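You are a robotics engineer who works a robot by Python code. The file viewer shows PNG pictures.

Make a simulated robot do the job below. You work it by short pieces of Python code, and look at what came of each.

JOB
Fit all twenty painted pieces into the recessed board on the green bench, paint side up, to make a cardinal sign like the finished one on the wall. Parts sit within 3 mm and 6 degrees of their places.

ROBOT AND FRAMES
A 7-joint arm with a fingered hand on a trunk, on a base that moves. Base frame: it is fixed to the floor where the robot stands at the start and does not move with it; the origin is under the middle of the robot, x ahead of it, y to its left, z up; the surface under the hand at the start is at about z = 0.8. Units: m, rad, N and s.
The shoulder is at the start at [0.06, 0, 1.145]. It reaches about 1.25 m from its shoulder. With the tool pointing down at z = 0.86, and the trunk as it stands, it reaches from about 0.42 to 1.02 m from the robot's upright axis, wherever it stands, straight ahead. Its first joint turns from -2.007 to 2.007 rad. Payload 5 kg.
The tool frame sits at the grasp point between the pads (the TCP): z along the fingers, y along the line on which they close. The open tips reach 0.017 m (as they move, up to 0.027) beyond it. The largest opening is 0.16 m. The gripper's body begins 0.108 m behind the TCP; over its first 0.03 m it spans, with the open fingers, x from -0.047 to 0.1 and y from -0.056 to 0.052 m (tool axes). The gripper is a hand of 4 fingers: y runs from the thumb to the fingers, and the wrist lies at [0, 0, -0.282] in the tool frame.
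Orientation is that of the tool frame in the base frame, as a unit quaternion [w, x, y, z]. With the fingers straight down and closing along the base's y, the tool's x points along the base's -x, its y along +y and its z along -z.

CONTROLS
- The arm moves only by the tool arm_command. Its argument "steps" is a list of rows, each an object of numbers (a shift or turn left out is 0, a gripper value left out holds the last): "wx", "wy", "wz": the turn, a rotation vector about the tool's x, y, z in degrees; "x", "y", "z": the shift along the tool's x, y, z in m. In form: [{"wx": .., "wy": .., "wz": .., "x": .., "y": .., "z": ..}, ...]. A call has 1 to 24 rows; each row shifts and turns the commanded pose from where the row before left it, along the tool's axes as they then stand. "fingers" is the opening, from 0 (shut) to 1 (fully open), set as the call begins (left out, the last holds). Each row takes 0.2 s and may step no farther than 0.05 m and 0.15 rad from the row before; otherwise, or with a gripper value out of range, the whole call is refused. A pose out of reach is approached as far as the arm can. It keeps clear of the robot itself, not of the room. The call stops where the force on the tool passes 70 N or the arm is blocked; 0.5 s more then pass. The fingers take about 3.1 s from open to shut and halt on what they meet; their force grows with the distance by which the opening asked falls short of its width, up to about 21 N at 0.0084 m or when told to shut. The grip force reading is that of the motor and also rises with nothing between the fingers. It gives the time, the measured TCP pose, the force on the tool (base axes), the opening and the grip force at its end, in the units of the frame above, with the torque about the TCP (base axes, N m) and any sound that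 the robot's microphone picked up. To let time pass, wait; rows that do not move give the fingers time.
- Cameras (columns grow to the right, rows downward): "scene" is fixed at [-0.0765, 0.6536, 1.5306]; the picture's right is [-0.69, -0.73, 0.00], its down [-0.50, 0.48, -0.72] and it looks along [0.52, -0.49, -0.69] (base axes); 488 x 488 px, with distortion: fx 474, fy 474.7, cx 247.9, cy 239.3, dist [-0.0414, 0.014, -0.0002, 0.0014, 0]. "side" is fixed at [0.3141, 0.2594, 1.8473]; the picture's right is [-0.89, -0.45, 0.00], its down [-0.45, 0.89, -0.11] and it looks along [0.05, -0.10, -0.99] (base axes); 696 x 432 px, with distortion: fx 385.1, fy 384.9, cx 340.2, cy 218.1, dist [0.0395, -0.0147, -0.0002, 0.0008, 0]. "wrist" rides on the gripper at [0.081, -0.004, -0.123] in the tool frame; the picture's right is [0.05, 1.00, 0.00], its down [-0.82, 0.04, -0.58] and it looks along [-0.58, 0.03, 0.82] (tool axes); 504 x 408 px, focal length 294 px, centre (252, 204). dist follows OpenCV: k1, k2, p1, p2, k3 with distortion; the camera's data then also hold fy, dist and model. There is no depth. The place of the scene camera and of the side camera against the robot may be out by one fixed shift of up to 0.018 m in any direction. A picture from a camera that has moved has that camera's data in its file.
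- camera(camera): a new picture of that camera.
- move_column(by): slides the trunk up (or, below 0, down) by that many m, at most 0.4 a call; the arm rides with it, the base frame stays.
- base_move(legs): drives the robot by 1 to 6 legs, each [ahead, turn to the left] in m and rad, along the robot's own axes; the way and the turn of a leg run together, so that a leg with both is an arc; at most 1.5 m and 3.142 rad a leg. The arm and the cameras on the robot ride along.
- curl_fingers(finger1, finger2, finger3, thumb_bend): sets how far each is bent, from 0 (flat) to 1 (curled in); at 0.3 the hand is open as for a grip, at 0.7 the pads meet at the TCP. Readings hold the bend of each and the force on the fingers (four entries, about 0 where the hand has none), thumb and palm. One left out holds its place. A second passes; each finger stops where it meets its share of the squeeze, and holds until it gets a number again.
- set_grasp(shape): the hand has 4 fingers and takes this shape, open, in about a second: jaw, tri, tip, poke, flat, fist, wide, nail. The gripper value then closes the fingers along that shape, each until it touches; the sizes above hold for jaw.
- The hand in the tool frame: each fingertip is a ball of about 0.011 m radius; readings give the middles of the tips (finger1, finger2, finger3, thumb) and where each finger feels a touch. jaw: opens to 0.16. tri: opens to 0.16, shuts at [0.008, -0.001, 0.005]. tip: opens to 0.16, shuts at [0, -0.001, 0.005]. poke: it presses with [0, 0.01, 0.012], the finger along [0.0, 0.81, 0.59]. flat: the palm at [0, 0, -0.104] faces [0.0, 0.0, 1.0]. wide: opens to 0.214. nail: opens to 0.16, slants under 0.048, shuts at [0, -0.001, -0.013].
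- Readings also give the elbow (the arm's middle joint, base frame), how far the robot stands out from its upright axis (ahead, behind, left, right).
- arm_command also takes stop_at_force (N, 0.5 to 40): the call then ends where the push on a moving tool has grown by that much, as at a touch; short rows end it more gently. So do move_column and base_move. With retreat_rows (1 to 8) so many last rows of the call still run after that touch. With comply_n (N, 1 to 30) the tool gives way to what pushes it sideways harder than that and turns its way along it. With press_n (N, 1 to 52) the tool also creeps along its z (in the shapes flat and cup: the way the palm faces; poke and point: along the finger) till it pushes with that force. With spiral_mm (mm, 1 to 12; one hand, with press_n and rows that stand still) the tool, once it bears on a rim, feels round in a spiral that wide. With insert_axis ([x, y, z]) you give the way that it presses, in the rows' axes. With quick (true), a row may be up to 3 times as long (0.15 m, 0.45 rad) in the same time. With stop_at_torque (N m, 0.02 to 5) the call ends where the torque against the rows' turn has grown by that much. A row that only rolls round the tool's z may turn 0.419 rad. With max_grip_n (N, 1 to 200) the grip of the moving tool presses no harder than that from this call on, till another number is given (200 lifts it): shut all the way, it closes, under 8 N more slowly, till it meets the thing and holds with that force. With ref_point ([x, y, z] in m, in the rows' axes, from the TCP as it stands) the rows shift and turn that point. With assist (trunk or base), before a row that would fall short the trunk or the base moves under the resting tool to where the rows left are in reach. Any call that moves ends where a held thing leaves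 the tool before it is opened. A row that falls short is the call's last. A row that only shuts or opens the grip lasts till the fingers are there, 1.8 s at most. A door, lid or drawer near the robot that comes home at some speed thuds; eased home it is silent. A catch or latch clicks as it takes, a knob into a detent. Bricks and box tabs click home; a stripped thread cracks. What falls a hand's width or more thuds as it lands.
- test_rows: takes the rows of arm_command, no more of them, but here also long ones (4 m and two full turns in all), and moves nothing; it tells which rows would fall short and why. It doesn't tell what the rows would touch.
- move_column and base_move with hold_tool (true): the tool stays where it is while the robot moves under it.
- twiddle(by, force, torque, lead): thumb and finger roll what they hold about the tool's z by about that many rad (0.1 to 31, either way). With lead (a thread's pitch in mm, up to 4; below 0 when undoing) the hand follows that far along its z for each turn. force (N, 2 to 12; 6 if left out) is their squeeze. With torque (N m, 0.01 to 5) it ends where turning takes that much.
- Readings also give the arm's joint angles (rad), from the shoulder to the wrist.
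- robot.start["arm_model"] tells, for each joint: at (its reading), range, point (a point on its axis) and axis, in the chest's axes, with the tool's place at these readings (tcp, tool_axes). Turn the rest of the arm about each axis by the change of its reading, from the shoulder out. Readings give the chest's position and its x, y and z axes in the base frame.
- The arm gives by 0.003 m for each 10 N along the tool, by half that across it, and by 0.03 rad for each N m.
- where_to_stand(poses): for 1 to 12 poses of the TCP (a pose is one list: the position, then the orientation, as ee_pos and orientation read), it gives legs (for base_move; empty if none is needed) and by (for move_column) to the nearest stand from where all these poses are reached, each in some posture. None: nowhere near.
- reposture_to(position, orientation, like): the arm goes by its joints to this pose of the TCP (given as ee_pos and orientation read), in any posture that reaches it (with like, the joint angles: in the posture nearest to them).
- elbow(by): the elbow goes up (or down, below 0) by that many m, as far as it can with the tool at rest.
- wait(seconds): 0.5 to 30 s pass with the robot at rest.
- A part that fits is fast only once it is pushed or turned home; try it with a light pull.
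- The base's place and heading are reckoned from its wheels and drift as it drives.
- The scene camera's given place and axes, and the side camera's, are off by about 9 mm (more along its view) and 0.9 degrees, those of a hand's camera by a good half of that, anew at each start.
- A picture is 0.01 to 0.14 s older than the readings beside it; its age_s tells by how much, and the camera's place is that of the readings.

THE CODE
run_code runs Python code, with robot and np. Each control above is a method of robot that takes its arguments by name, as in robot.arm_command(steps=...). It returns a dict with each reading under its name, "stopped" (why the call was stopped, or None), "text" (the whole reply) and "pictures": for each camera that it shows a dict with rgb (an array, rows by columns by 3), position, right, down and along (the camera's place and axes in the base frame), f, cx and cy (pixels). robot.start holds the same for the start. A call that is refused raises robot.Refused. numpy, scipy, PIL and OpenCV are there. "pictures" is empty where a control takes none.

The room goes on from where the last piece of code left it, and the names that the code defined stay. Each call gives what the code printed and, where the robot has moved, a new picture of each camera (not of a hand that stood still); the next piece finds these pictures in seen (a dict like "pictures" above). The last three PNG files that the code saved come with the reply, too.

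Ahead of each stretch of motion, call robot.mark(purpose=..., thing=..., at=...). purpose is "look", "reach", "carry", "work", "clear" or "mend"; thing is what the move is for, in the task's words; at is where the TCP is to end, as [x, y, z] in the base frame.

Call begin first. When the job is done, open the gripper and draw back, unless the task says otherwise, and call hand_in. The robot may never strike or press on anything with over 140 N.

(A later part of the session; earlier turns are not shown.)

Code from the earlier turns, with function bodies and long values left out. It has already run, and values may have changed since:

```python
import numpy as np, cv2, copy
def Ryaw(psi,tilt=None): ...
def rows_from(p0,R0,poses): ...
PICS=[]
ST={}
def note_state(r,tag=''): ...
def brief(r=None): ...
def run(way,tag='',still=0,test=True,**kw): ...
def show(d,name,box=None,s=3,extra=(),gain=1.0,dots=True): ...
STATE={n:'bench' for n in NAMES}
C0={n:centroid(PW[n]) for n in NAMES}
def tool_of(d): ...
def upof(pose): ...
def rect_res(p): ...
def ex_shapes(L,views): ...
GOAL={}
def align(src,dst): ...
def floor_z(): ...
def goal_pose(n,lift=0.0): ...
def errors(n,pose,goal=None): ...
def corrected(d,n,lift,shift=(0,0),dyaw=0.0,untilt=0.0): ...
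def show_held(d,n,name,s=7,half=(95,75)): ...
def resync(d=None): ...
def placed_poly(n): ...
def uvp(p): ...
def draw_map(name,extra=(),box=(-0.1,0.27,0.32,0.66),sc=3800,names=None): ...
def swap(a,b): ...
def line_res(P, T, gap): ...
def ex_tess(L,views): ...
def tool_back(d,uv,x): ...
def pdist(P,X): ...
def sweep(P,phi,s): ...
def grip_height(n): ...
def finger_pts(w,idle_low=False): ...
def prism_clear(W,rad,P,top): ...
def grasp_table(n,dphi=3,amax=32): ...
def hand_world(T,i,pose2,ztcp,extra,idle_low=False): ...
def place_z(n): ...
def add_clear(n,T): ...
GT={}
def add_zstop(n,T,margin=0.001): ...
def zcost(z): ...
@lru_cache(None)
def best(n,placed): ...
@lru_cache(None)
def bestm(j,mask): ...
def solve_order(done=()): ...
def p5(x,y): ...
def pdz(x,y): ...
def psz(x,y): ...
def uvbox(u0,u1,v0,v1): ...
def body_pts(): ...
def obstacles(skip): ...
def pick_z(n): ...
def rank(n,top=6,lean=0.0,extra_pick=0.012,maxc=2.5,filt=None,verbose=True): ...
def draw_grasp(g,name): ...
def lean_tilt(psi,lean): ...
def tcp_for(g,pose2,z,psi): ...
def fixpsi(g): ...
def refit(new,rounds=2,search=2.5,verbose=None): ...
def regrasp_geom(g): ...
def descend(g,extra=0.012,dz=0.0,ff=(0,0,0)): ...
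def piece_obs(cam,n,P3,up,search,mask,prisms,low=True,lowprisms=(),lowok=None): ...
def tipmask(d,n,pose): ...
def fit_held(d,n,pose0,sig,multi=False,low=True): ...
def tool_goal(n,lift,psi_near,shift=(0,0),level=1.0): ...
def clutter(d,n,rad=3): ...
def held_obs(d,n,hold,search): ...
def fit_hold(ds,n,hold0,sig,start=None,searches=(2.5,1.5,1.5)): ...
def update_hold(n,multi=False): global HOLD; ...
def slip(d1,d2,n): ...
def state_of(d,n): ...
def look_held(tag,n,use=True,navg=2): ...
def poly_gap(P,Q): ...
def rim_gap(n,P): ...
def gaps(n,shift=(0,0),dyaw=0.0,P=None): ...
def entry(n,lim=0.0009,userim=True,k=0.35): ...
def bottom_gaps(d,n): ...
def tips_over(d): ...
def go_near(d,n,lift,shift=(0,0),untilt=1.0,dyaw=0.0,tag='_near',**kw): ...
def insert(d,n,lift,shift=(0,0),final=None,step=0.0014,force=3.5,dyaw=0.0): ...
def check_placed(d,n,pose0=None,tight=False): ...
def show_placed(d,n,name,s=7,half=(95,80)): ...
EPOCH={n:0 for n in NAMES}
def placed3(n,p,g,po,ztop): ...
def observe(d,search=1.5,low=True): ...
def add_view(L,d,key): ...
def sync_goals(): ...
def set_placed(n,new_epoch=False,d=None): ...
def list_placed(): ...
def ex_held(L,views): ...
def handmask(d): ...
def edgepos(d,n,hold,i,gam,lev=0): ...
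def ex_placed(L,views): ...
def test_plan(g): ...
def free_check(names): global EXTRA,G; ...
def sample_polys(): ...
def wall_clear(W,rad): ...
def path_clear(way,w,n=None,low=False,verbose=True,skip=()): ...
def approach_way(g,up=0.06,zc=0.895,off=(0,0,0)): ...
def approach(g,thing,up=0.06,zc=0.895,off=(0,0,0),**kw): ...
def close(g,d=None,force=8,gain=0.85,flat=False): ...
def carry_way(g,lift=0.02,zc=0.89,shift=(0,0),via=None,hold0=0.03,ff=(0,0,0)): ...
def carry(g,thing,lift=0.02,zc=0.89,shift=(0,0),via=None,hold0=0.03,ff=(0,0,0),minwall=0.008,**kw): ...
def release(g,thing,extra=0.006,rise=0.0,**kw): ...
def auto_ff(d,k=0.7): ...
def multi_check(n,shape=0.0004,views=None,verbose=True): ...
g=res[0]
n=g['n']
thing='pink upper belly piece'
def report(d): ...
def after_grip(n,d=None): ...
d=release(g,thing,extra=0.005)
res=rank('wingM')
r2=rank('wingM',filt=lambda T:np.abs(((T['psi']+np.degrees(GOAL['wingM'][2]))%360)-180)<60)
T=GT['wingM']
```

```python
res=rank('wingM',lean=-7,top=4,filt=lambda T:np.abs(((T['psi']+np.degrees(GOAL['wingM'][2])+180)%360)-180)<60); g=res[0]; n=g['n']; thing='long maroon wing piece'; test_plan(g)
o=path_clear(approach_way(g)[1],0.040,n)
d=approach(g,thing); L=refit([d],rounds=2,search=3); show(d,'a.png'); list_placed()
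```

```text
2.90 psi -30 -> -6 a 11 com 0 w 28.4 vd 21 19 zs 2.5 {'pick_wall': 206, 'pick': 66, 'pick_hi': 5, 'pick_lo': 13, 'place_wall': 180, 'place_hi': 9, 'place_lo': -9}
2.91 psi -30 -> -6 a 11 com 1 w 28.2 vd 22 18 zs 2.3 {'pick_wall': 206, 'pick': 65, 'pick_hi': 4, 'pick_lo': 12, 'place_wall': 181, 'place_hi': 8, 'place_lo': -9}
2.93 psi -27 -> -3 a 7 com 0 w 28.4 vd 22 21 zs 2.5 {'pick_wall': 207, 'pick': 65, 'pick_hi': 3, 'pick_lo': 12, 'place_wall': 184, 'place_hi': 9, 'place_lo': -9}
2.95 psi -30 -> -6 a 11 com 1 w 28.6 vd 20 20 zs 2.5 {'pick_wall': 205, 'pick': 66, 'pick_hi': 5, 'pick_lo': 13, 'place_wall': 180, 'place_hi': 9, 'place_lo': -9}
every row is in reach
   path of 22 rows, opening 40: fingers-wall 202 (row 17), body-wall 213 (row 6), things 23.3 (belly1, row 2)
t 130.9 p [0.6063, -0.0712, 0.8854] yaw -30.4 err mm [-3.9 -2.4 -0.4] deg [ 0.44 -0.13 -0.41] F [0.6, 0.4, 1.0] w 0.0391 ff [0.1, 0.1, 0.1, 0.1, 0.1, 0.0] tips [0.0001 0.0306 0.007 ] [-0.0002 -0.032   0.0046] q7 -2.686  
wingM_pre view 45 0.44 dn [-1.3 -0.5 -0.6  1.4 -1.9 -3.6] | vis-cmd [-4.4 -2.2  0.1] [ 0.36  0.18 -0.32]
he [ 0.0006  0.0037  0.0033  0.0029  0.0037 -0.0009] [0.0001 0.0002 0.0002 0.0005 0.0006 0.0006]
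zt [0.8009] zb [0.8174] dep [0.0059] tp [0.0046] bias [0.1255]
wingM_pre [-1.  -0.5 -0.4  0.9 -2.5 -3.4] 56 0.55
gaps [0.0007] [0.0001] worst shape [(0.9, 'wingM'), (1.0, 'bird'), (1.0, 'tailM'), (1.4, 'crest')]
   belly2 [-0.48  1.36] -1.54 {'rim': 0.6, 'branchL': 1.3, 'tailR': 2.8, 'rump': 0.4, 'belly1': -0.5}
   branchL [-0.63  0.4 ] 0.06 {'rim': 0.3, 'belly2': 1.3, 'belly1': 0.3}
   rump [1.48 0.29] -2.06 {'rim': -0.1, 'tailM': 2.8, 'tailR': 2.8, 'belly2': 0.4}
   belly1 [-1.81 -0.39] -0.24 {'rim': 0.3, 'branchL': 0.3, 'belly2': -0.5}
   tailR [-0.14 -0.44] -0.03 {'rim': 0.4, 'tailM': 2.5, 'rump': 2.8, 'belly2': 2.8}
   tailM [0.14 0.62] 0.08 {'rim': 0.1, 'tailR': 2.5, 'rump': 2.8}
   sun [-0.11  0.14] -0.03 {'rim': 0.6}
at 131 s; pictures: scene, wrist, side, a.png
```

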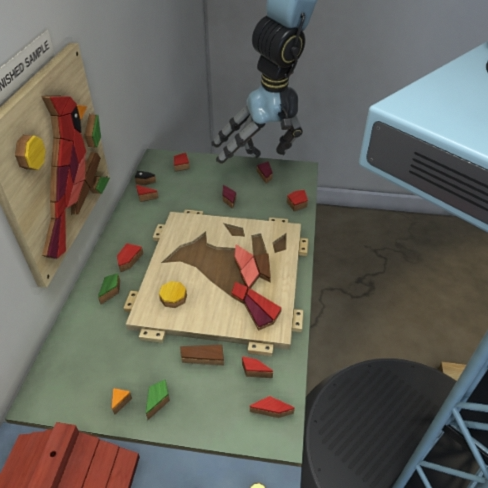

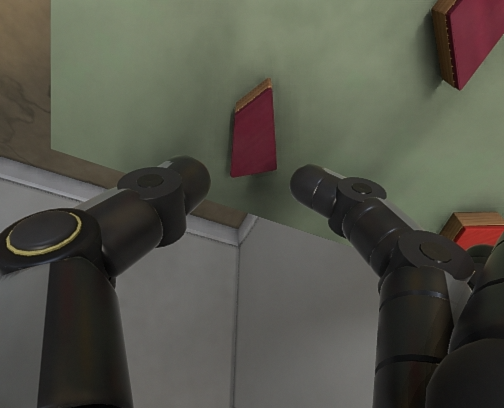

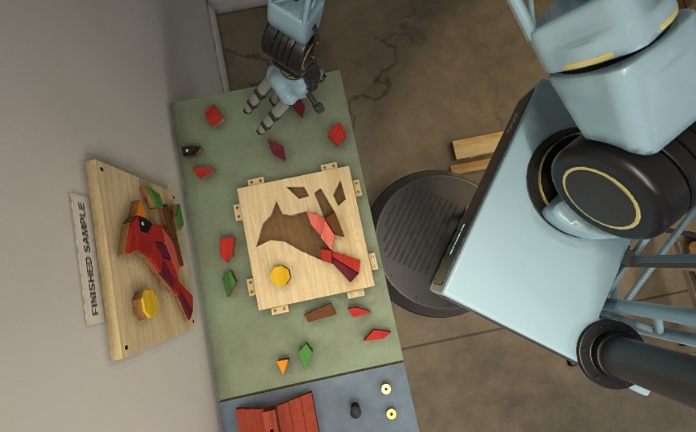

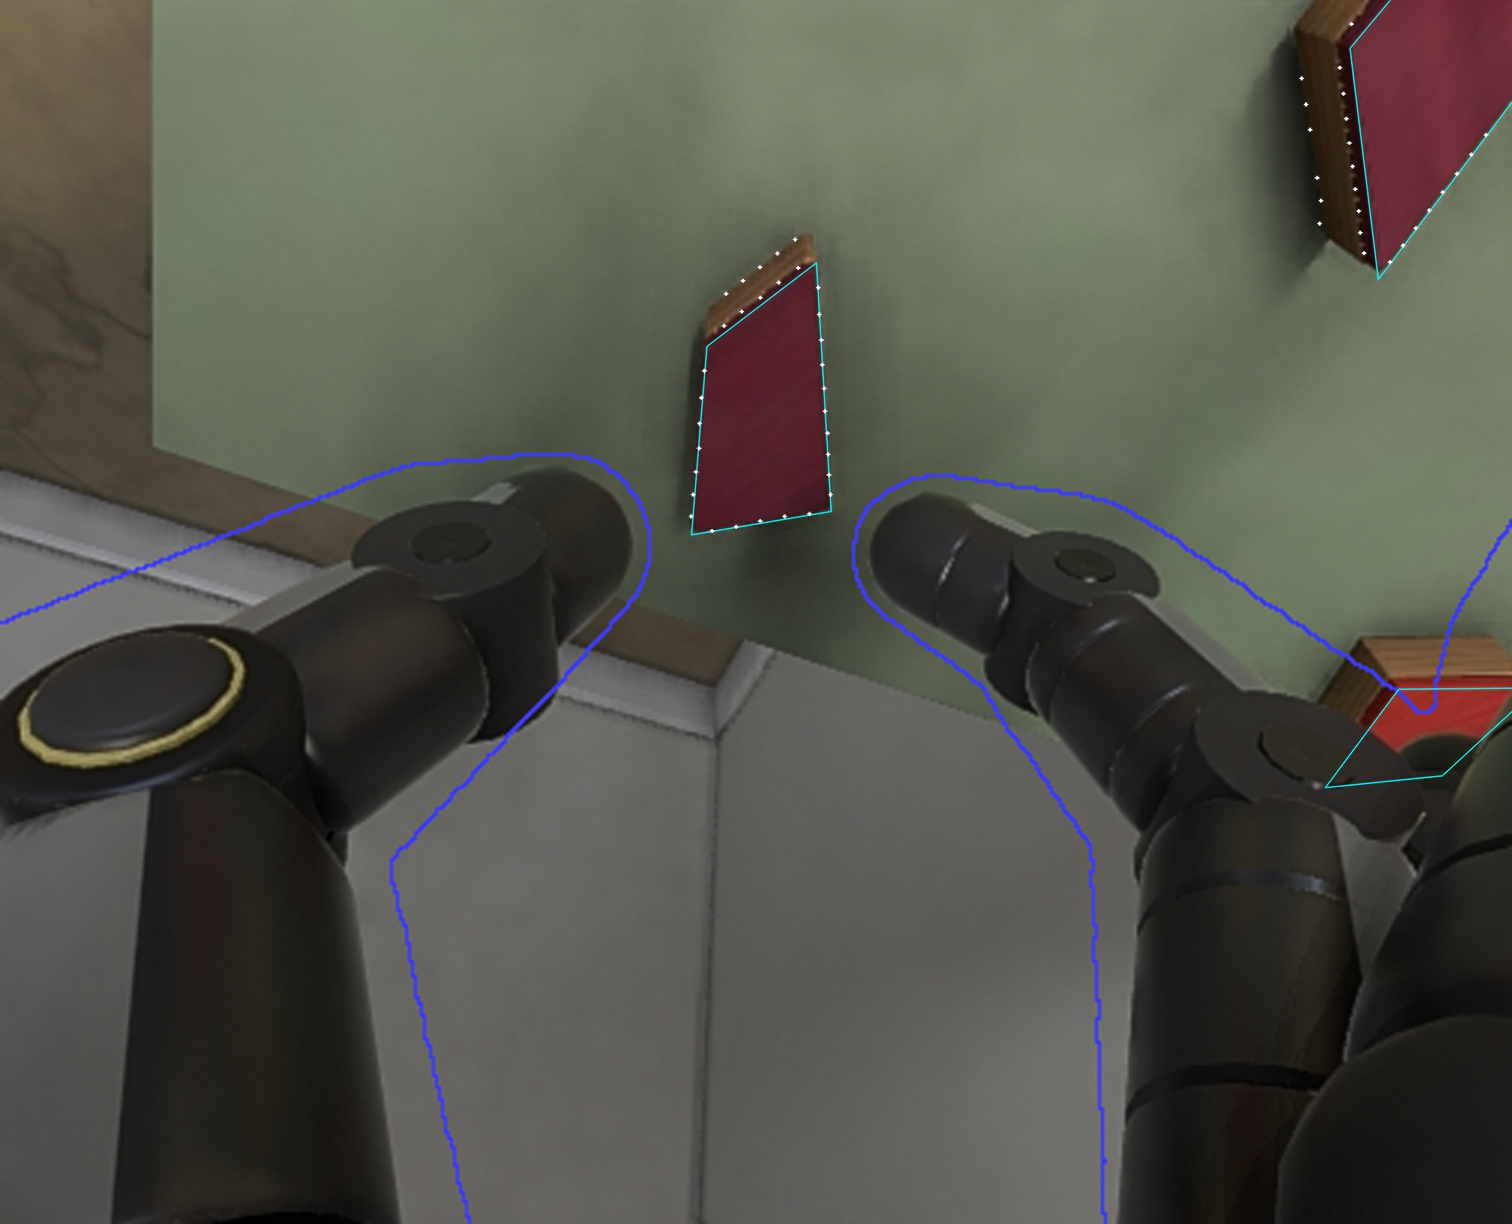

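```python
def auto_ff(d,k=0.85):
    e=tool_of(d)[0]-d['cp']; f=-k*e; f[2]=-0.7*e[2]-0.0004; return f
d=descend(g,extra=0.012,ff=auto_ff(d)); L=refit([d],rounds=1); show(d,'a.png',(100,60,420,300),4,gain=1.3)
```

```text
pinch: w 28.5 angle 11 com 0.1
t 133.0 p [0.6163, -0.0738, 0.8267] yaw -30.5 err mm [-3.3 -1.9  1. ] deg [ 0.59 -0.05 -0.52] F [-0.1, 0.2, 0.1] w 0.0391 ff [0.0, 0.1, 0.0, 0.0, 0.0, 0.0] tips [0.0001 0.0306 0.007 ] [-0.0002 -0.032   0.0046] q7 -2.621  
wingM_low view 35 0.59 dn [-1.1 -0.5  0.3 -1.6  0.6 -2.8] | vis-cmd [-3.6 -2.6  0.2] [ 0.33 -0.07 -0.4 ]
   off the wanted grasp (tool axes) mm [-0.4 -0.7  0.3]
he [ 0.0005  0.0037  0.0033  0.0029  0.0039 -0.0012] [0.0001 0.0002 0.0002 0.0005 0.0006 0.0006]
zt [0.8009] zb [0.8173] dep [0.0059] tp [0.0046] bias [0.1255]
wingM_low [-0.8 -0.2  0.1 -0.1  0.  -3. ] 41 0.59
gaps [0.0007] [0.0001] worst shape [(0.9, 'belly1'), (1.0, 'bird'), (1.0, 'tailM'), (1.4, 'crest')]
at 133 s; pictures: scene, wrist, side, a.png
```

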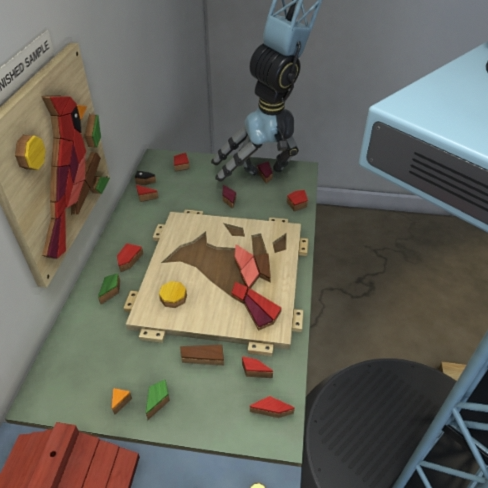

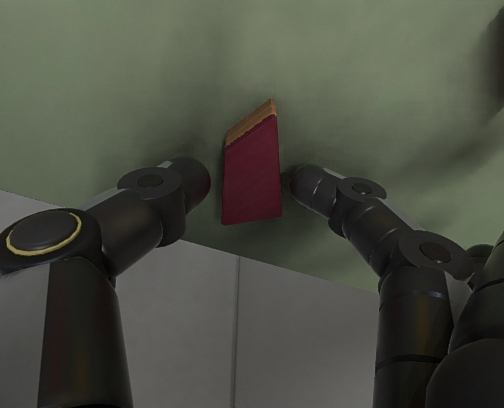

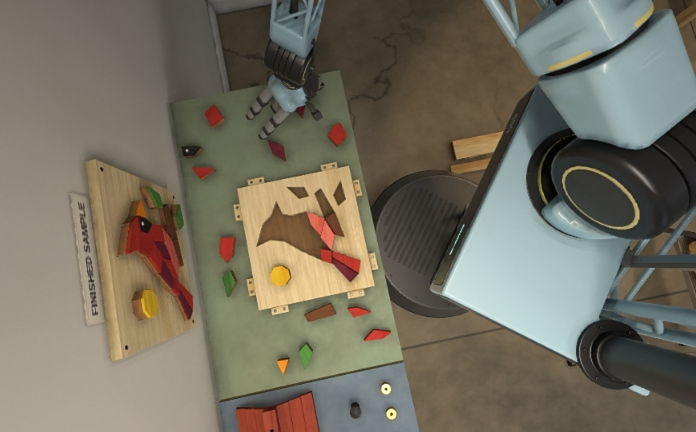

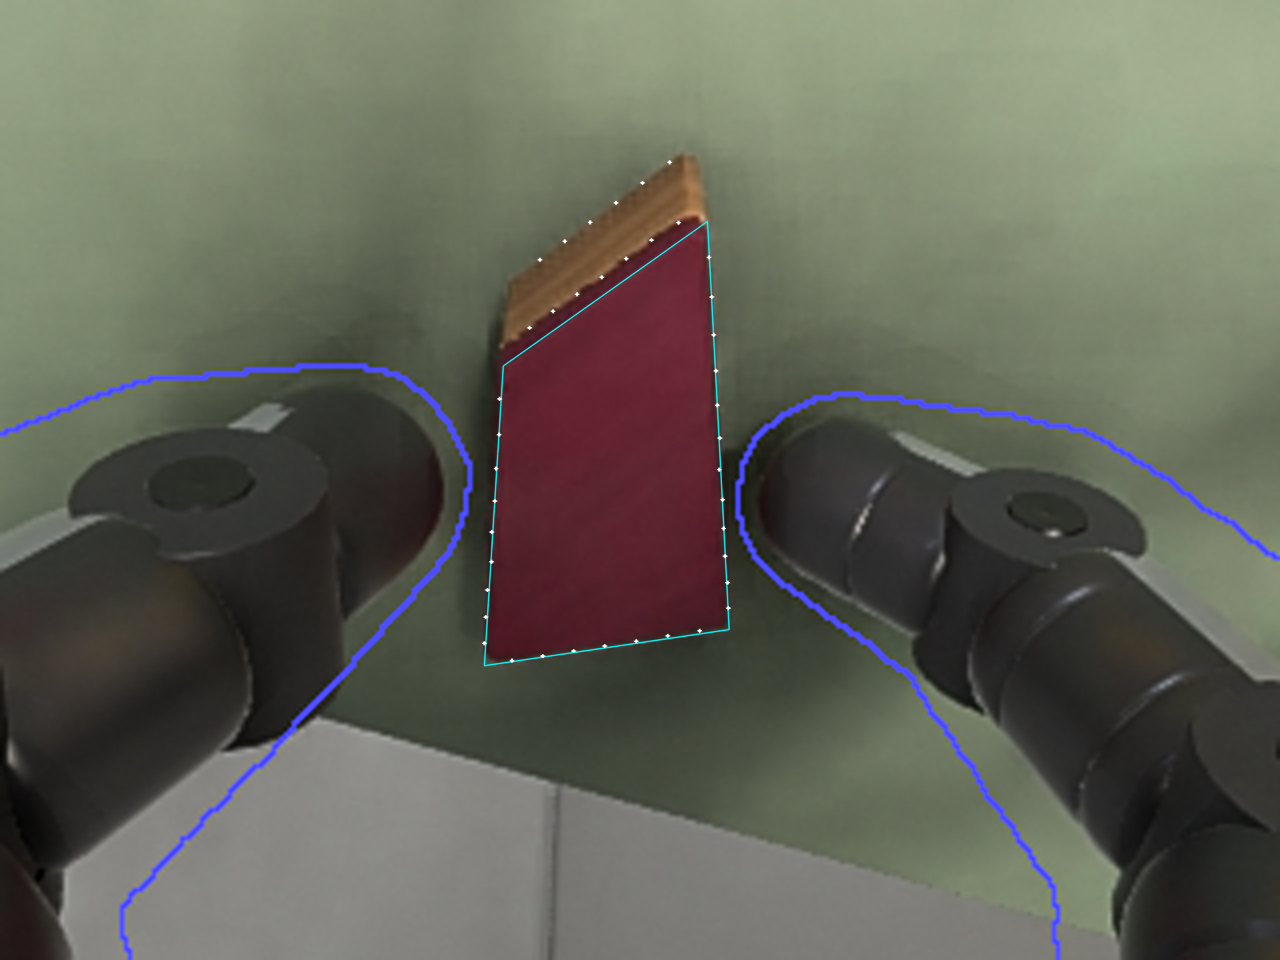

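```python
src='''
def close(g,d=None,force=8,gain=0.85,flat=False,which=(0,2)):
    n=g['n']; d=PICS[-1] if d is None else d; regrasp_geom(g); p=tcp_for(g,np.r_[C0[n],0],pick_z(n)+g.get('dz',0),g['psi0']); pv,R=tool_of(d); e=p-pv
    et=R.T@e; print('   correction (tool axes)',np.round(et*1000,1)); way=[]
    if abs(et[1])>0.0008 or abs(et[2])>0.0006 or abs(et[0])>0.0012: way=[(ST['cp']+gain*e,ST['psi'],ST['tilt'])]
    if np.linalg.norm(e)>0.0028 or abs(et[1])>0.0016:
        r=run(way,n+' trim'); brief(); way=[]
    rows=rows_from(ST['cp'],ST['cR'],[(p_,Ryaw(a,t)) for p_,a,t in way])+[dict(x=0.0)]
    r=robot.arm_command(steps=rows,fingers=0.0,max_grip_n=force)
    if way: ST['cp']=way[-1][0]
    note_state(r,n+' close'); brief(); print('   bend',r['bend'])
    if min(r['finger forces'][1],r['finger forces'][4])<4:
        r=robot.arm_command(steps=[dict(x=0.0)]); note_state(r,n+' close2'); brief(); print('   bend',r['bend'])
    if flat:
        for k in range(2):
            r=robot.curl_fingers(finger1=0.0,finger3=0.0); note_state(r,n+' flat'); brief(); print('   bend',r['bend'])
            if max(r['bend'][j] for j in which)<0.075: break
    return after_grip(n)
'''
open('lib25.py','w').write(src); exec(src)
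d=close(g,flat=True,which=(2,)); show_held(d,n,'a.png',s=6,half=(110,90)); sh=entry(n,lim=0.0022,k=0.15)
```

```text
pinch: w 28.6 angle 11 com 0.1
   correction (tool axes) [ 0.3  0.7 -0. ]
t 134.5 p [0.6164, -0.0737, 0.8264] yaw -30.5 err mm [-3.2 -1.8  0.7] deg [ 0.59 -0.05 -0.52] F [-0.4, -0.2, 0.0] w 0.026 ff [0.0, 7.1, 0.0, 0.0, 7.1, 0.1] tips [0.     0.0231 0.0068] [ 0.0001 -0.0246  0.0046] q7 -2.621  
    touch [None, [-0.0014, 0.0149, 0.006], None, [-0.0011, -0.0148, 0.0041]]
   bend [0.12, 0.64, 0.13, 0.63]
t 135.5 p [0.6164, -0.0737, 0.8265] yaw -30.5 err mm [-3.2 -1.8  0.8] deg [ 0.59 -0.05 -0.52] F [-0.3, -0.6, 0.0] w 0.1323 ff [0.1, 7.3, 0.1, 0.0, 7.4, 0.0] tips [0.     0.0231 0.0068] [ 0.0001 -0.0246  0.0046] q7 -2.621  
    touch [None, [-0.0013, 0.0153, 0.0057], None, [-0.0008, -0.0148, 0.0042]]
   bend [0.07, 0.64, 0.07, 0.64]
wingM_grip view 0 None dn [0. 0. 0. 0. 0. 0.] | vis-cmd [-3.1 -1.6  0.4] [ 0.45 -0.03 -0.56]
   few landmarks: reading minus carried-over [0.6 0.8 0. ]
   hold: n [32] med [0.48] shift [-0.2 -0.4 -0.2] turn [ 0.1 -0.5  0.9] sig [0.1 0.  0.3] [0.3 0.3 0.1]
   entry shift [ 2.2 -0.6] {'rim': 1.28, 'rump': 1.19} at goal {'rim': 0.72, 'rump': 0.01}
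at 136 s; pictures: scene, wrist, side, a.png
```

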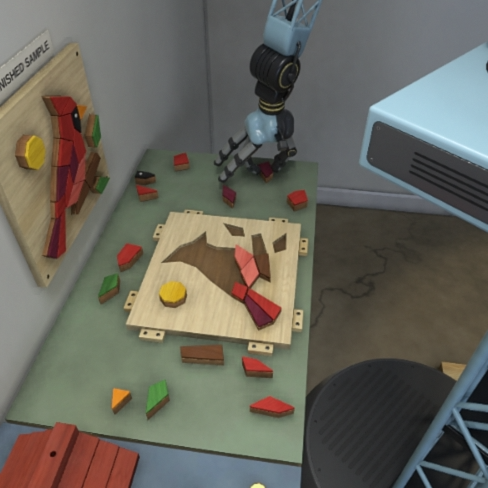

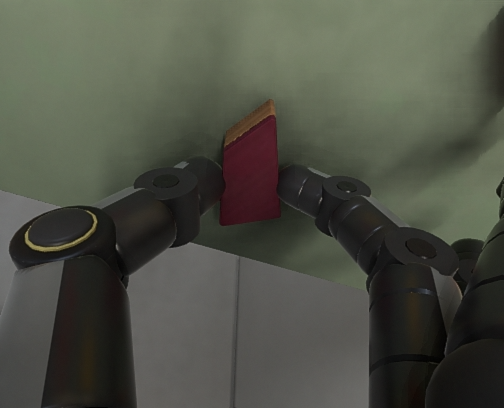

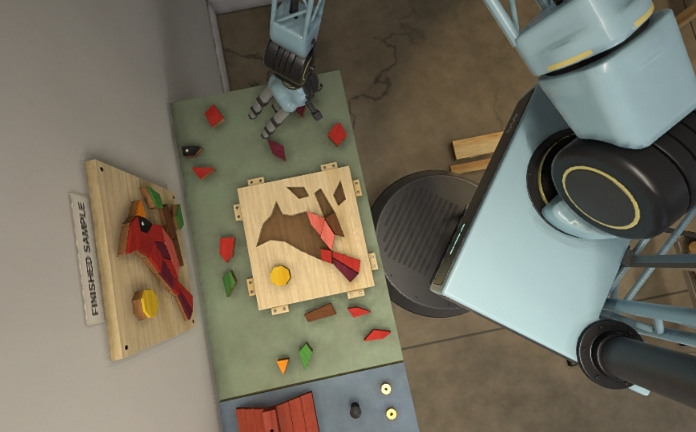

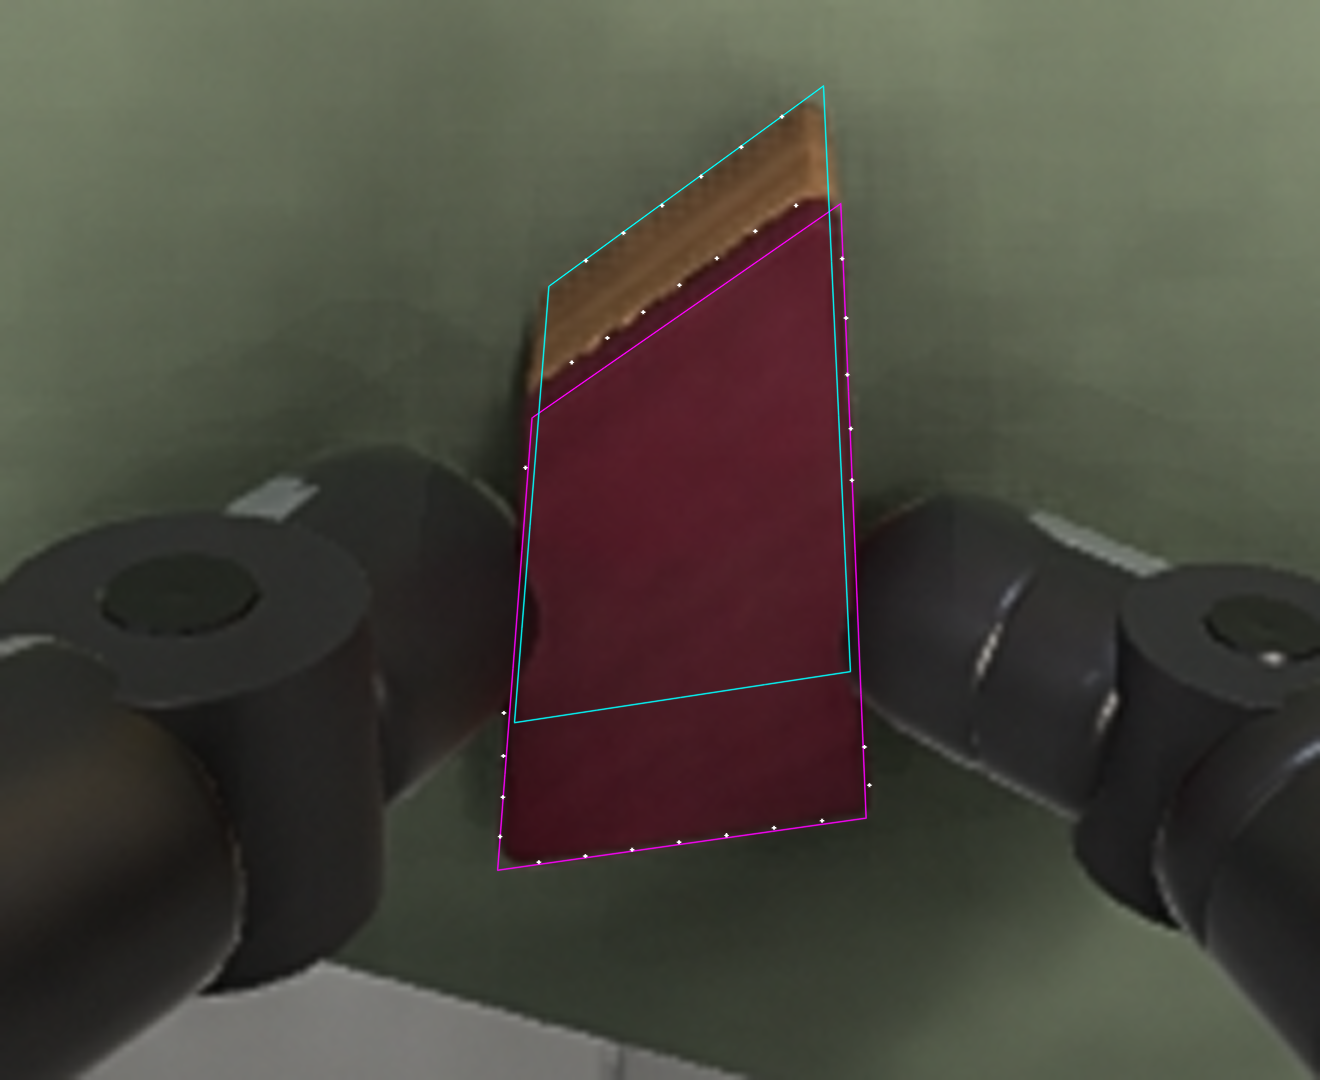

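```python
sh=np.array([0.0028,-0.0007]); print(gaps(n,sh))
lo=[v for v in PICS if v['tag']==n+'_low'][-1]
d=carry(g,thing,lift=0.025,shift=sh,ff=auto_ff(lo,0.7)); L=refit([d],rounds=1); update_hold(n); state_of(d,n); show(d,'a.png',(60,0,440,330),4); list_placed()
```

```text
{'rim': np.float64(0.0013425593486781503), 'rump': np.float64(0.0016429858076265908)}
   path of 18 rows, opening 29: fingers-wall 177 (row 16), body-wall 208 (row 16), things 15.7 (wingD, row 2)
t 139.5 p [0.4055, 0.2619, 0.8611] yaw -6.4 err mm [-1.  -0.3  0.4] deg [ 0.48  0.01 -0.6 ] F [-0.4, 0.1, 0.0] w 0.1328 ff [0.0, 7.2, 0.0, 0.0, 7.4, 0.0] tips [0.     0.0231 0.0068] [ 0.0001 -0.0246  0.0046] q7 -2.182  
    touch [None, [-0.0015, 0.0152, 0.0058], None, [-0.0017, -0.0141, 0.0041]]
   bend [0.06, 0.64, 0.06, 0.64]
wingM_hover view 144 0.64 dn [-0.9  0.6  0.1 -0.3  0.4 -1. ] | vis-cmd [-1.4 -0.6  1.7] [ 0.56 -0.01 -0.64]
   last picture alone: n [24] med [0.29] shift [-0.19  0.01  0.07] turn [ 0.   0.3 -0.1]
   hold: n [32, 24] med [0.41, 0.49] shift [-0.3 -0.4 -0.1] turn [ 0.2 -0.4  0.9] sig [0.1 0.  0.2] [0.3 0.2 0.1]
   OFF mm [4.02 0.58] yaw -0.63 tilt [0.5 0.1] height 26.0 | view sig [0.09 0.07 0.03]
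he [ 0.0005  0.0037  0.0034  0.0029  0.0039 -0.0012] [0.0001 0.0002 0.0002 0.0005 0.0005 0.0006]
zt [0.8009] zb [0.8173] dep [0.0059] tp [0.0046] bias [0.1329]
wingM_hover [-0.8  0.6  0.1 -0.5  0.2 -1. ] 156 0.56
gaps [0.0007] [0.0001] worst shape [(0.9, 'belly1'), (1.0, 'bird'), (1.0, 'tailM'), (1.3, 'crest')]
   hold: n [32, 24] med [0.37, 0.39] shift [-0.4 -0.5 -0.1] turn [ 0.1 -0.3  0.8] sig [0.1 0.  0.2] [0.3 0.2 0.1]
   OFF mm [3.96 0.64] yaw -0.61 tilt [0.6 0.1] height 26.0 | view sig [0.09 0.07 0.03]
   belly2 [-0.48  1.48] -1.47 {'rim': 0.7, 'branchL': 1.4, 'tailR': 2.7, 'rump': 0.4, 'belly1': -0.5}
   branchL [-0.69  0.38] 0.12 {'rim': 0.3, 'belly2': 1.4, 'belly1': 0.3}
   rump [1.53 0.35] -2.07 {'rim': -0.2, 'tailM': 2.8, 'tailR': 2.8, 'belly2': 0.4}
   belly1 [-1.79 -0.37] -0.24 {'rim': 0.3, 'branchL': 0.3, 'belly2': -0.5}
   tailR [-0.09 -0.42] -0.03 {'rim': 0.4, 'tailM': 2.5, 'rump': 2.8, 'belly2': 2.7}
   tailM [0.18 0.64] 0.07 {'rim': 0.1, 'tailR': 2.5, 'rump': 2.8}
   sun [-0.17  0.14] 0.02 {'rim': 0.5}
at 139 s; pictures: scene, wrist, side, a.png
```

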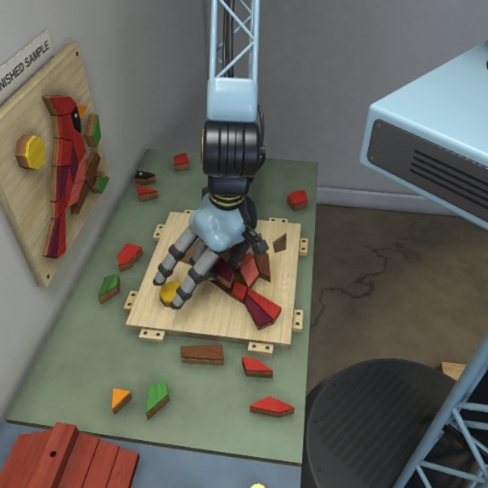

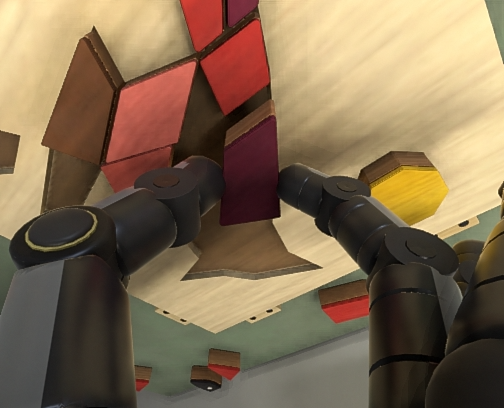

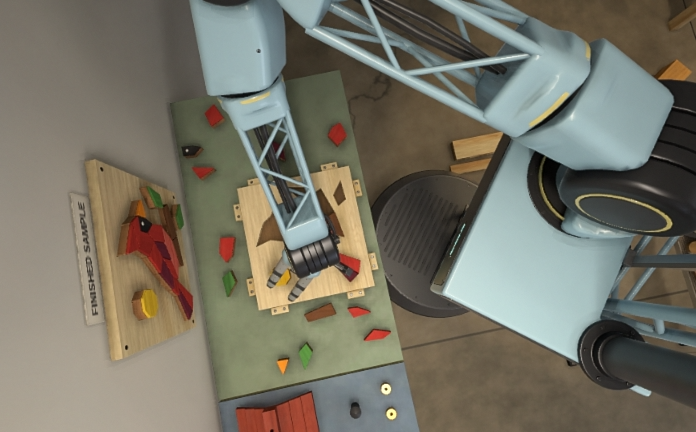

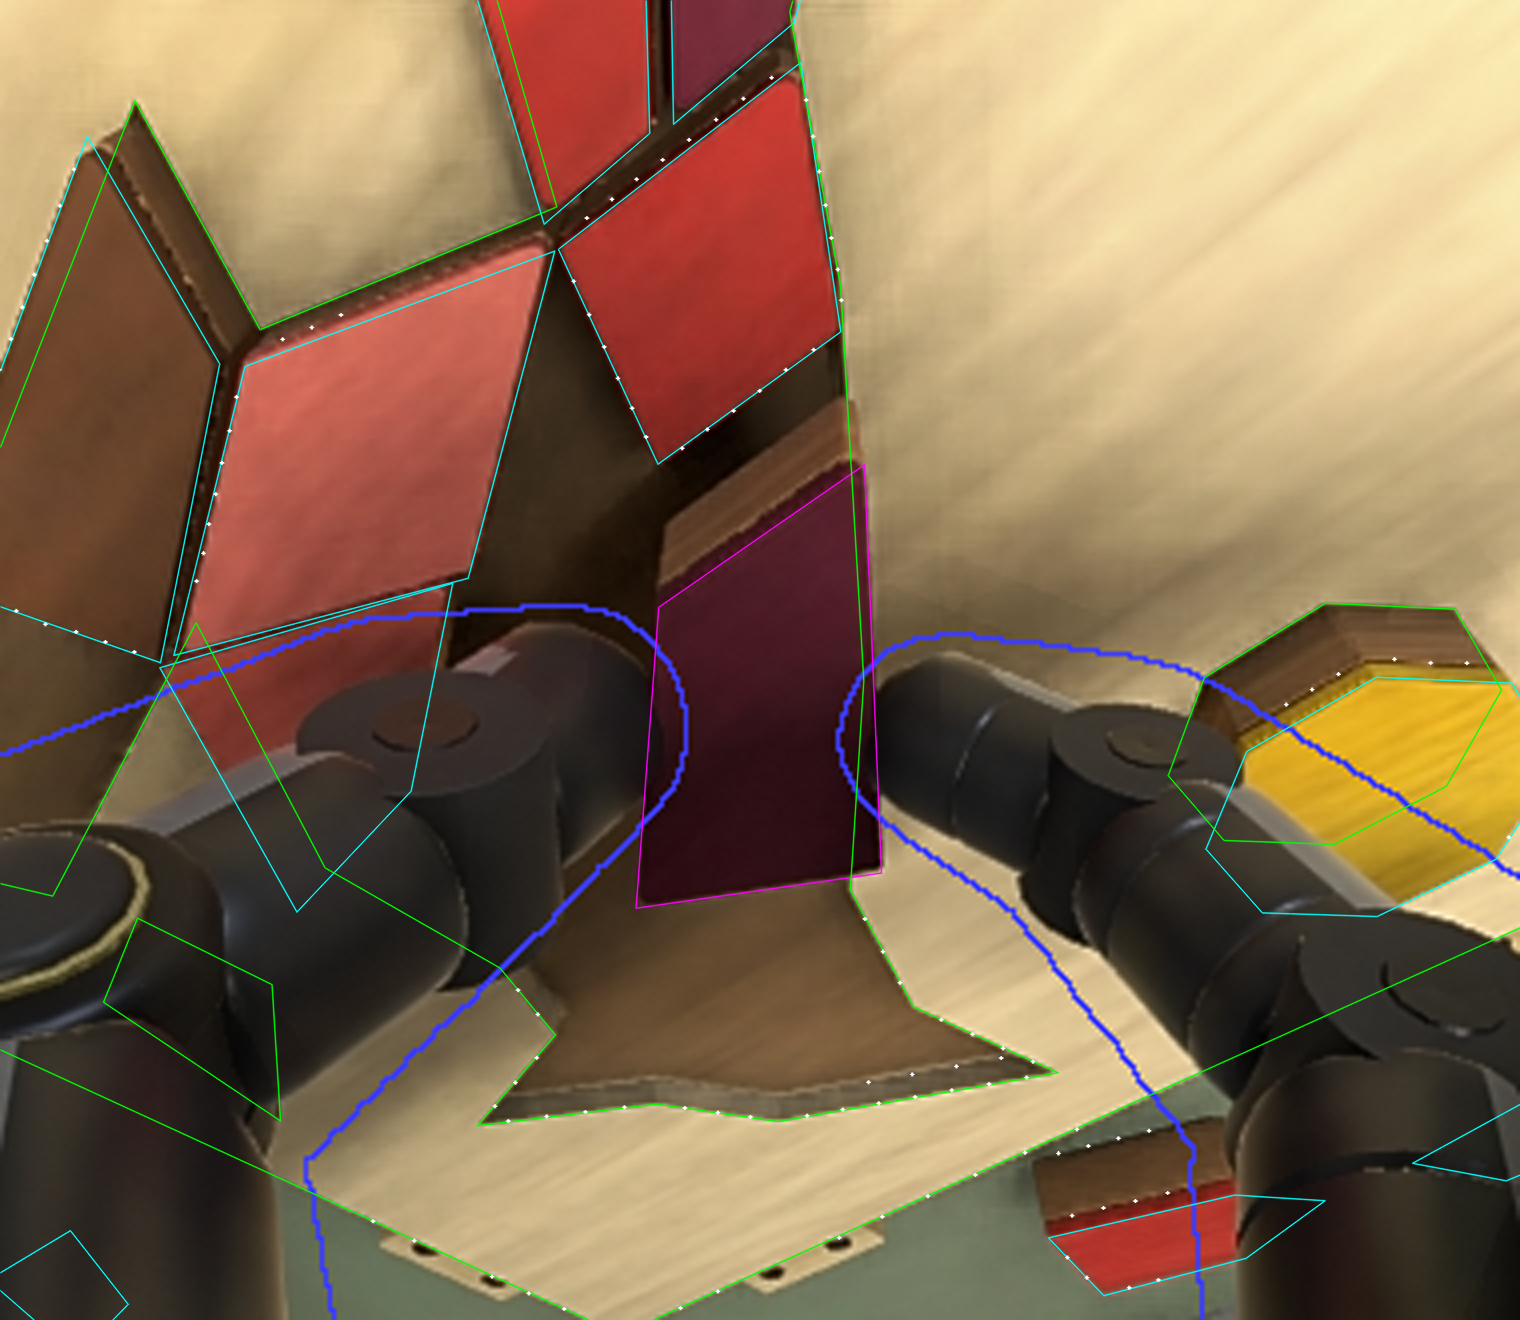

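```python
src='''
def renew(n,views):
    d=views[-1]; check_placed(d,n); set_placed(n,new_epoch=True,d=d)
    for v in views: v.setdefault('epoch',dict(EPOCH)); v['epoch'][n]=EPOCH[n]
'''
open('lib26.py','w').write(src); exec(src)
vb=[v for v in PICS if v['tag']=='belly1_free'][-1]
renew('belly2',[vb,d]); L=refit([vb,d],rounds=2); list_placed(); update_hold(n); state_of(d,n)
sh=np.array([0.0026,-0.0006])
d=go_near(d,n,0.0082,sh,untilt=0.6,stop_at_force=4); show_held(d,n,'a.png',s=6,half=(110,90))
```

```text
free fit: n 17 med 0.29 off [-0.59  1.34] yaw -0.12 tilt [-0.  -0.2] height -0.8 sig [0.6 0.8 1.7] [1.6 1.8 0.2]
   flat fit: n 17 med 0.31 off [-0.93  1.71] yaw -0.10 sig [0.09 0.09]
   gaps {'rim': 0.35, 'branchL': 2.27, 'tailR': 1.43, 'rump': 1.21, 'belly1': 0.05}
he [ 0.0005  0.0037  0.0034  0.003   0.0038 -0.0012] [0.0001 0.0002 0.0002 0.0005 0.0005 0.0006]
zt [0.8009] zb [0.8173] dep [0.0059] tp [0.0046] bias [0.1307]
wingM_low [-0.7 -0.3  0.   0.2  0.2 -3.2] 41 0.52
wingM_hover [-0.8  0.6  0.1 -0.6  0.2 -1. ] 162 0.5
gaps [0.0007] [0.0001] worst shape [(0.9, 'belly1'), (0.9, 'tailM'), (1.0, 'bird'), (1.2, 'crest')]
   belly2 [-0.87  1.63] -0.03 {'rim': 0.4, 'branchL': 2.3, 'tailR': 1.5, 'rump': 1.3, 'belly1': 0.0}
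   branchL [-0.74  0.34] 0.16 {'rim': 0.3, 'belly2': 2.3, 'belly1': 0.3}
   rump [1.52 0.33] -2.06 {'rim': -0.2, 'tailM': 2.8, 'tailR': 2.8, 'belly2': 1.3}
   belly1 [-1.81 -0.36] -0.24 {'rim': 0.3, 'branchL': 0.3, 'belly2': 0.0}
   tailR [-0.11 -0.43] -0.04 {'rim': 0.4, 'tailM': 2.5, 'rump': 2.8, 'belly2': 1.5}
   tailM [0.12 0.64] 0.08 {'rim': 0.1, 'tailR': 2.5, 'rump': 2.8}
   sun [-0.18  0.16] 0.01 {'rim': 0.5}
   hold: n [32, 24] med [0.32, 0.31] shift [-0.4 -0.6 -0.3] turn [-0.1 -0.3  0.8] sig [0.1 0.  0.2] [0.3 0.2 0.1]
   OFF mm [3.88 0.73] yaw -0.58 tilt [0.8 0.2] height 26.1 | view sig [0.09 0.07 0.03]
t 140.8 p [0.4046, 0.261, 0.8442] yaw -5.8 err mm [-0.6 -0.   1.4] deg [ 0.57 -0.34 -0.62] F [-0.1, 0.1, -0.7] w 0.1328 ff [0.0, 7.1, 0.1, 0.0, 7.3, 0.1] tips [0.     0.0231 0.0068] [ 0.0001 -0.0246  0.0046] q7 -2.162  
    touch [None, [-0.0016, 0.0145, 0.0059], None, [-0.0008, -0.0147, 0.0039]]
wingM_near view 171 0.63 dn [-0.1 -0.4 -0.1 -1.1  0.1 -0.7] | vis-cmd [-1.6  0.2  1.2] [ 0.69 -0.35 -0.73]
   last picture alone: n [18] med [0.33] shift [-0.25 -0.08  0.02] turn [ 0.   0.4 -0.3]
   hold: n [32, 24, 18] med [0.48, 0.32, 0.47] shift [-0.4 -0.6 -0.3] turn [-0.  -0.1  0.8] sig [0.1 0.  0.2] [0.2 0.2 0.1]
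   OFF mm [2.43 0.21] yaw -0.05 tilt [ 0.4 -0.1] height 7.8 | view sig [0.07 0.07 0.05]
   gaps of the bottom {'rim': 0.49, 'rump': 1.81}
   tips over the board (finger, thumb) [8.4, 8.1]
at 141 s; pictures: scene, wrist, side, a.png
```

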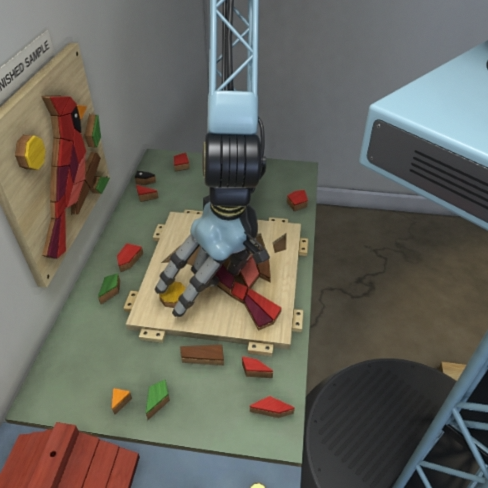

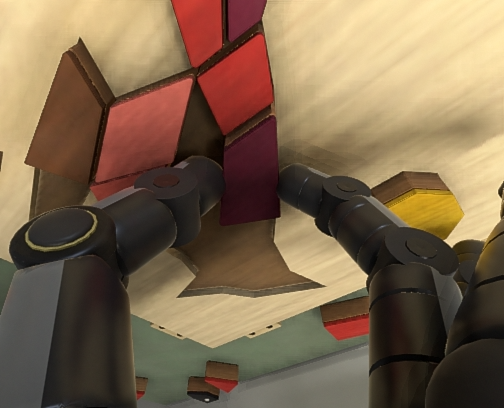

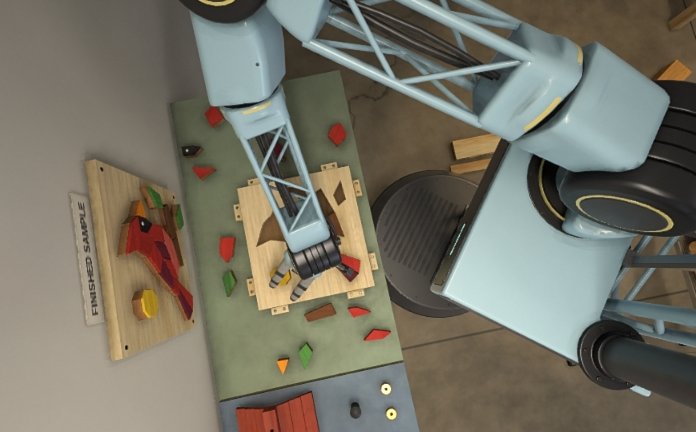

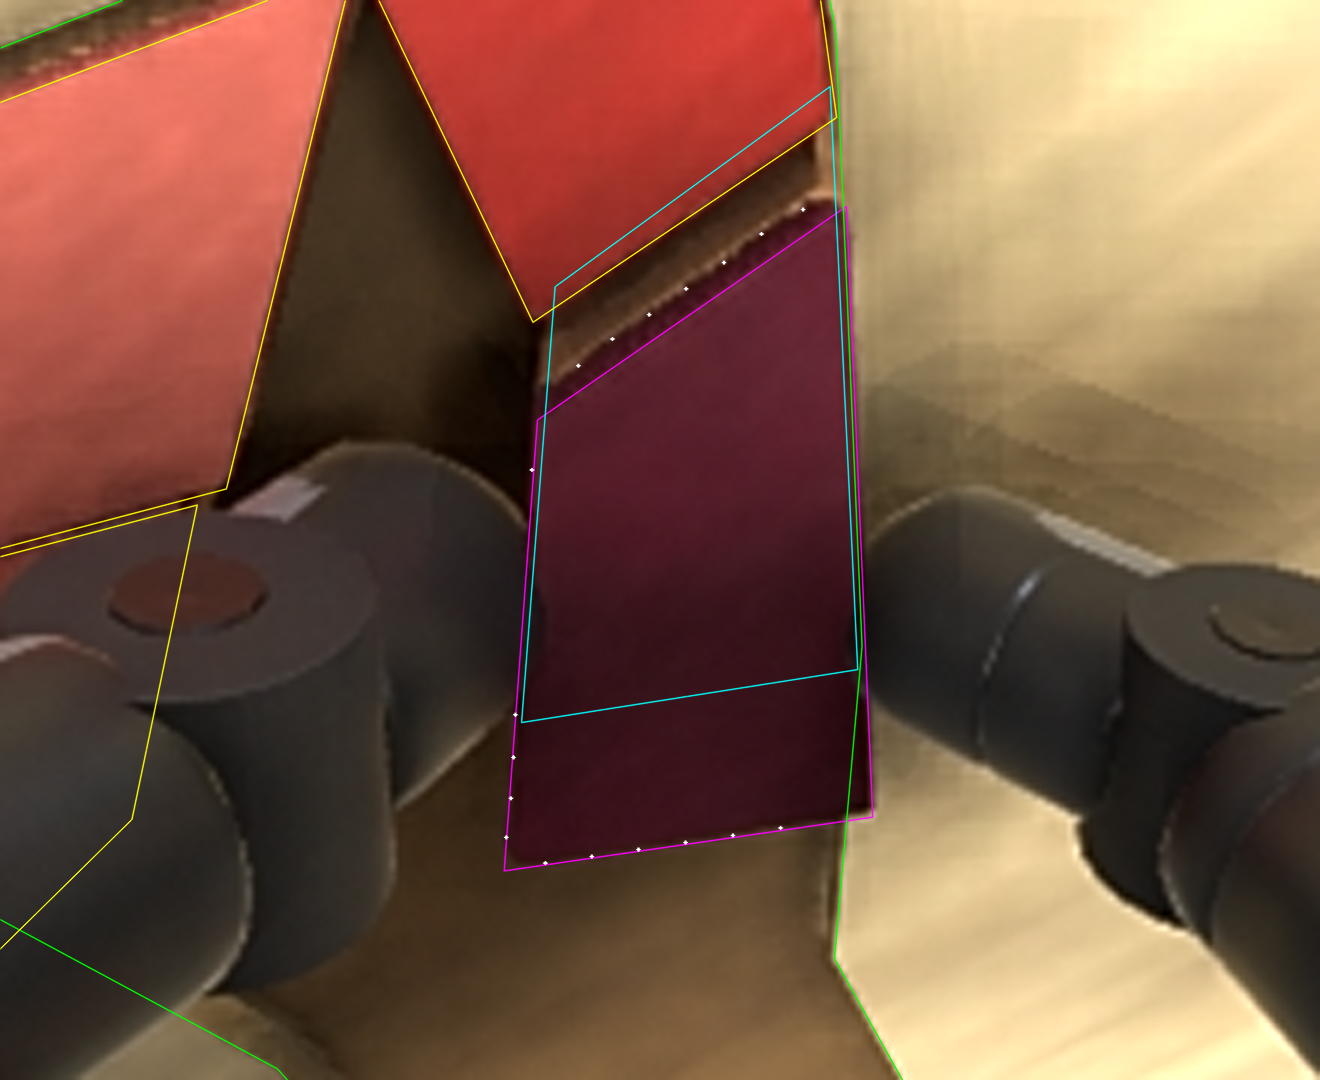

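```python
src='''
def slide(d,n,pts,force=3.5,dyaw=0.0,tag='_in',still=2,use=False):
    """pts: (dx, dy, height) in mm from the place"""
    way=[corrected(d,n,h/1000,(x/1000,y/1000),dyaw) for x,y,h in pts]
    r=run(way,n+tag,stop_at_force=force,still=still); brief(); print('   mean force',r.get('mean force'))
    d=look_held(n+tag,n,use=use); bottom_gaps(d,n); print('   tips over the board (finger, thumb)',tips_over(d))
    if r['stopped']: ST['cp']=tool_of(d)[0]-(tool_of(PICS[-2])[0]-PICS[-2]['cp'])-[0,0,0.0003]; d['cp']=ST['cp'].copy()
    return d
'''
open('lib27.py','w').write(src); exec(src)
d=slide(PICS[-1],n,[(2.2,-0.5,7.3),(2.0,-0.6,5.8),(1.8,-0.6,4.3),(1.0,-0.4,3.0),(0,-0.2,2.2),(-1,0,1.8),(-1.7,0,1.6),(-1.6,0,1.5),(-0.4,0.2,1.3)],force=4); show(d,'a.png',(60,0,440,260),4)
```

```text
t 143.2 p [0.4023, 0.2616, 0.8373] yaw -5.8 err mm [-0.   0.6  0.9] deg [ 0.68 -0.34 -0.67] F [-0.3, 0.5, -0.3] w 0.1328 ff [0.0, 7.2, 0.0, 0.0, 7.2, 0.1] tips [0.     0.0231 0.0068] [ 0.0001 -0.0246  0.0046] q7 -2.161  
    touch [None, [-0.0009, 0.0155, 0.0059], None, [-0.0014, -0.0139, 0.0045]]
   mean force [0.19, 0.21, -0.32]
wingM_in view 127 0.55 dn [-1.   0.   0.3  1.   0.2  0.9] | vis-cmd [ 0.1 -0.   1.2] [ 0.68 -0.28 -0.81]
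   last picture alone: n [14] med [0.23] shift [-0.34 -0.11  0.03] turn [ 0.   0.5 -0.1]
   OFF mm [1.3  0.01] yaw -0.08 tilt [ 0.4 -0. ] height 1.4 | view sig [0.07 0.08 0.05]
   gaps of the bottom {'rim': 0.76, 'rump': 0.77}
   tips over the board (finger, thumb) [2.0, 1.7]
at 143 s; pictures: scene, wrist, side, a.png
```

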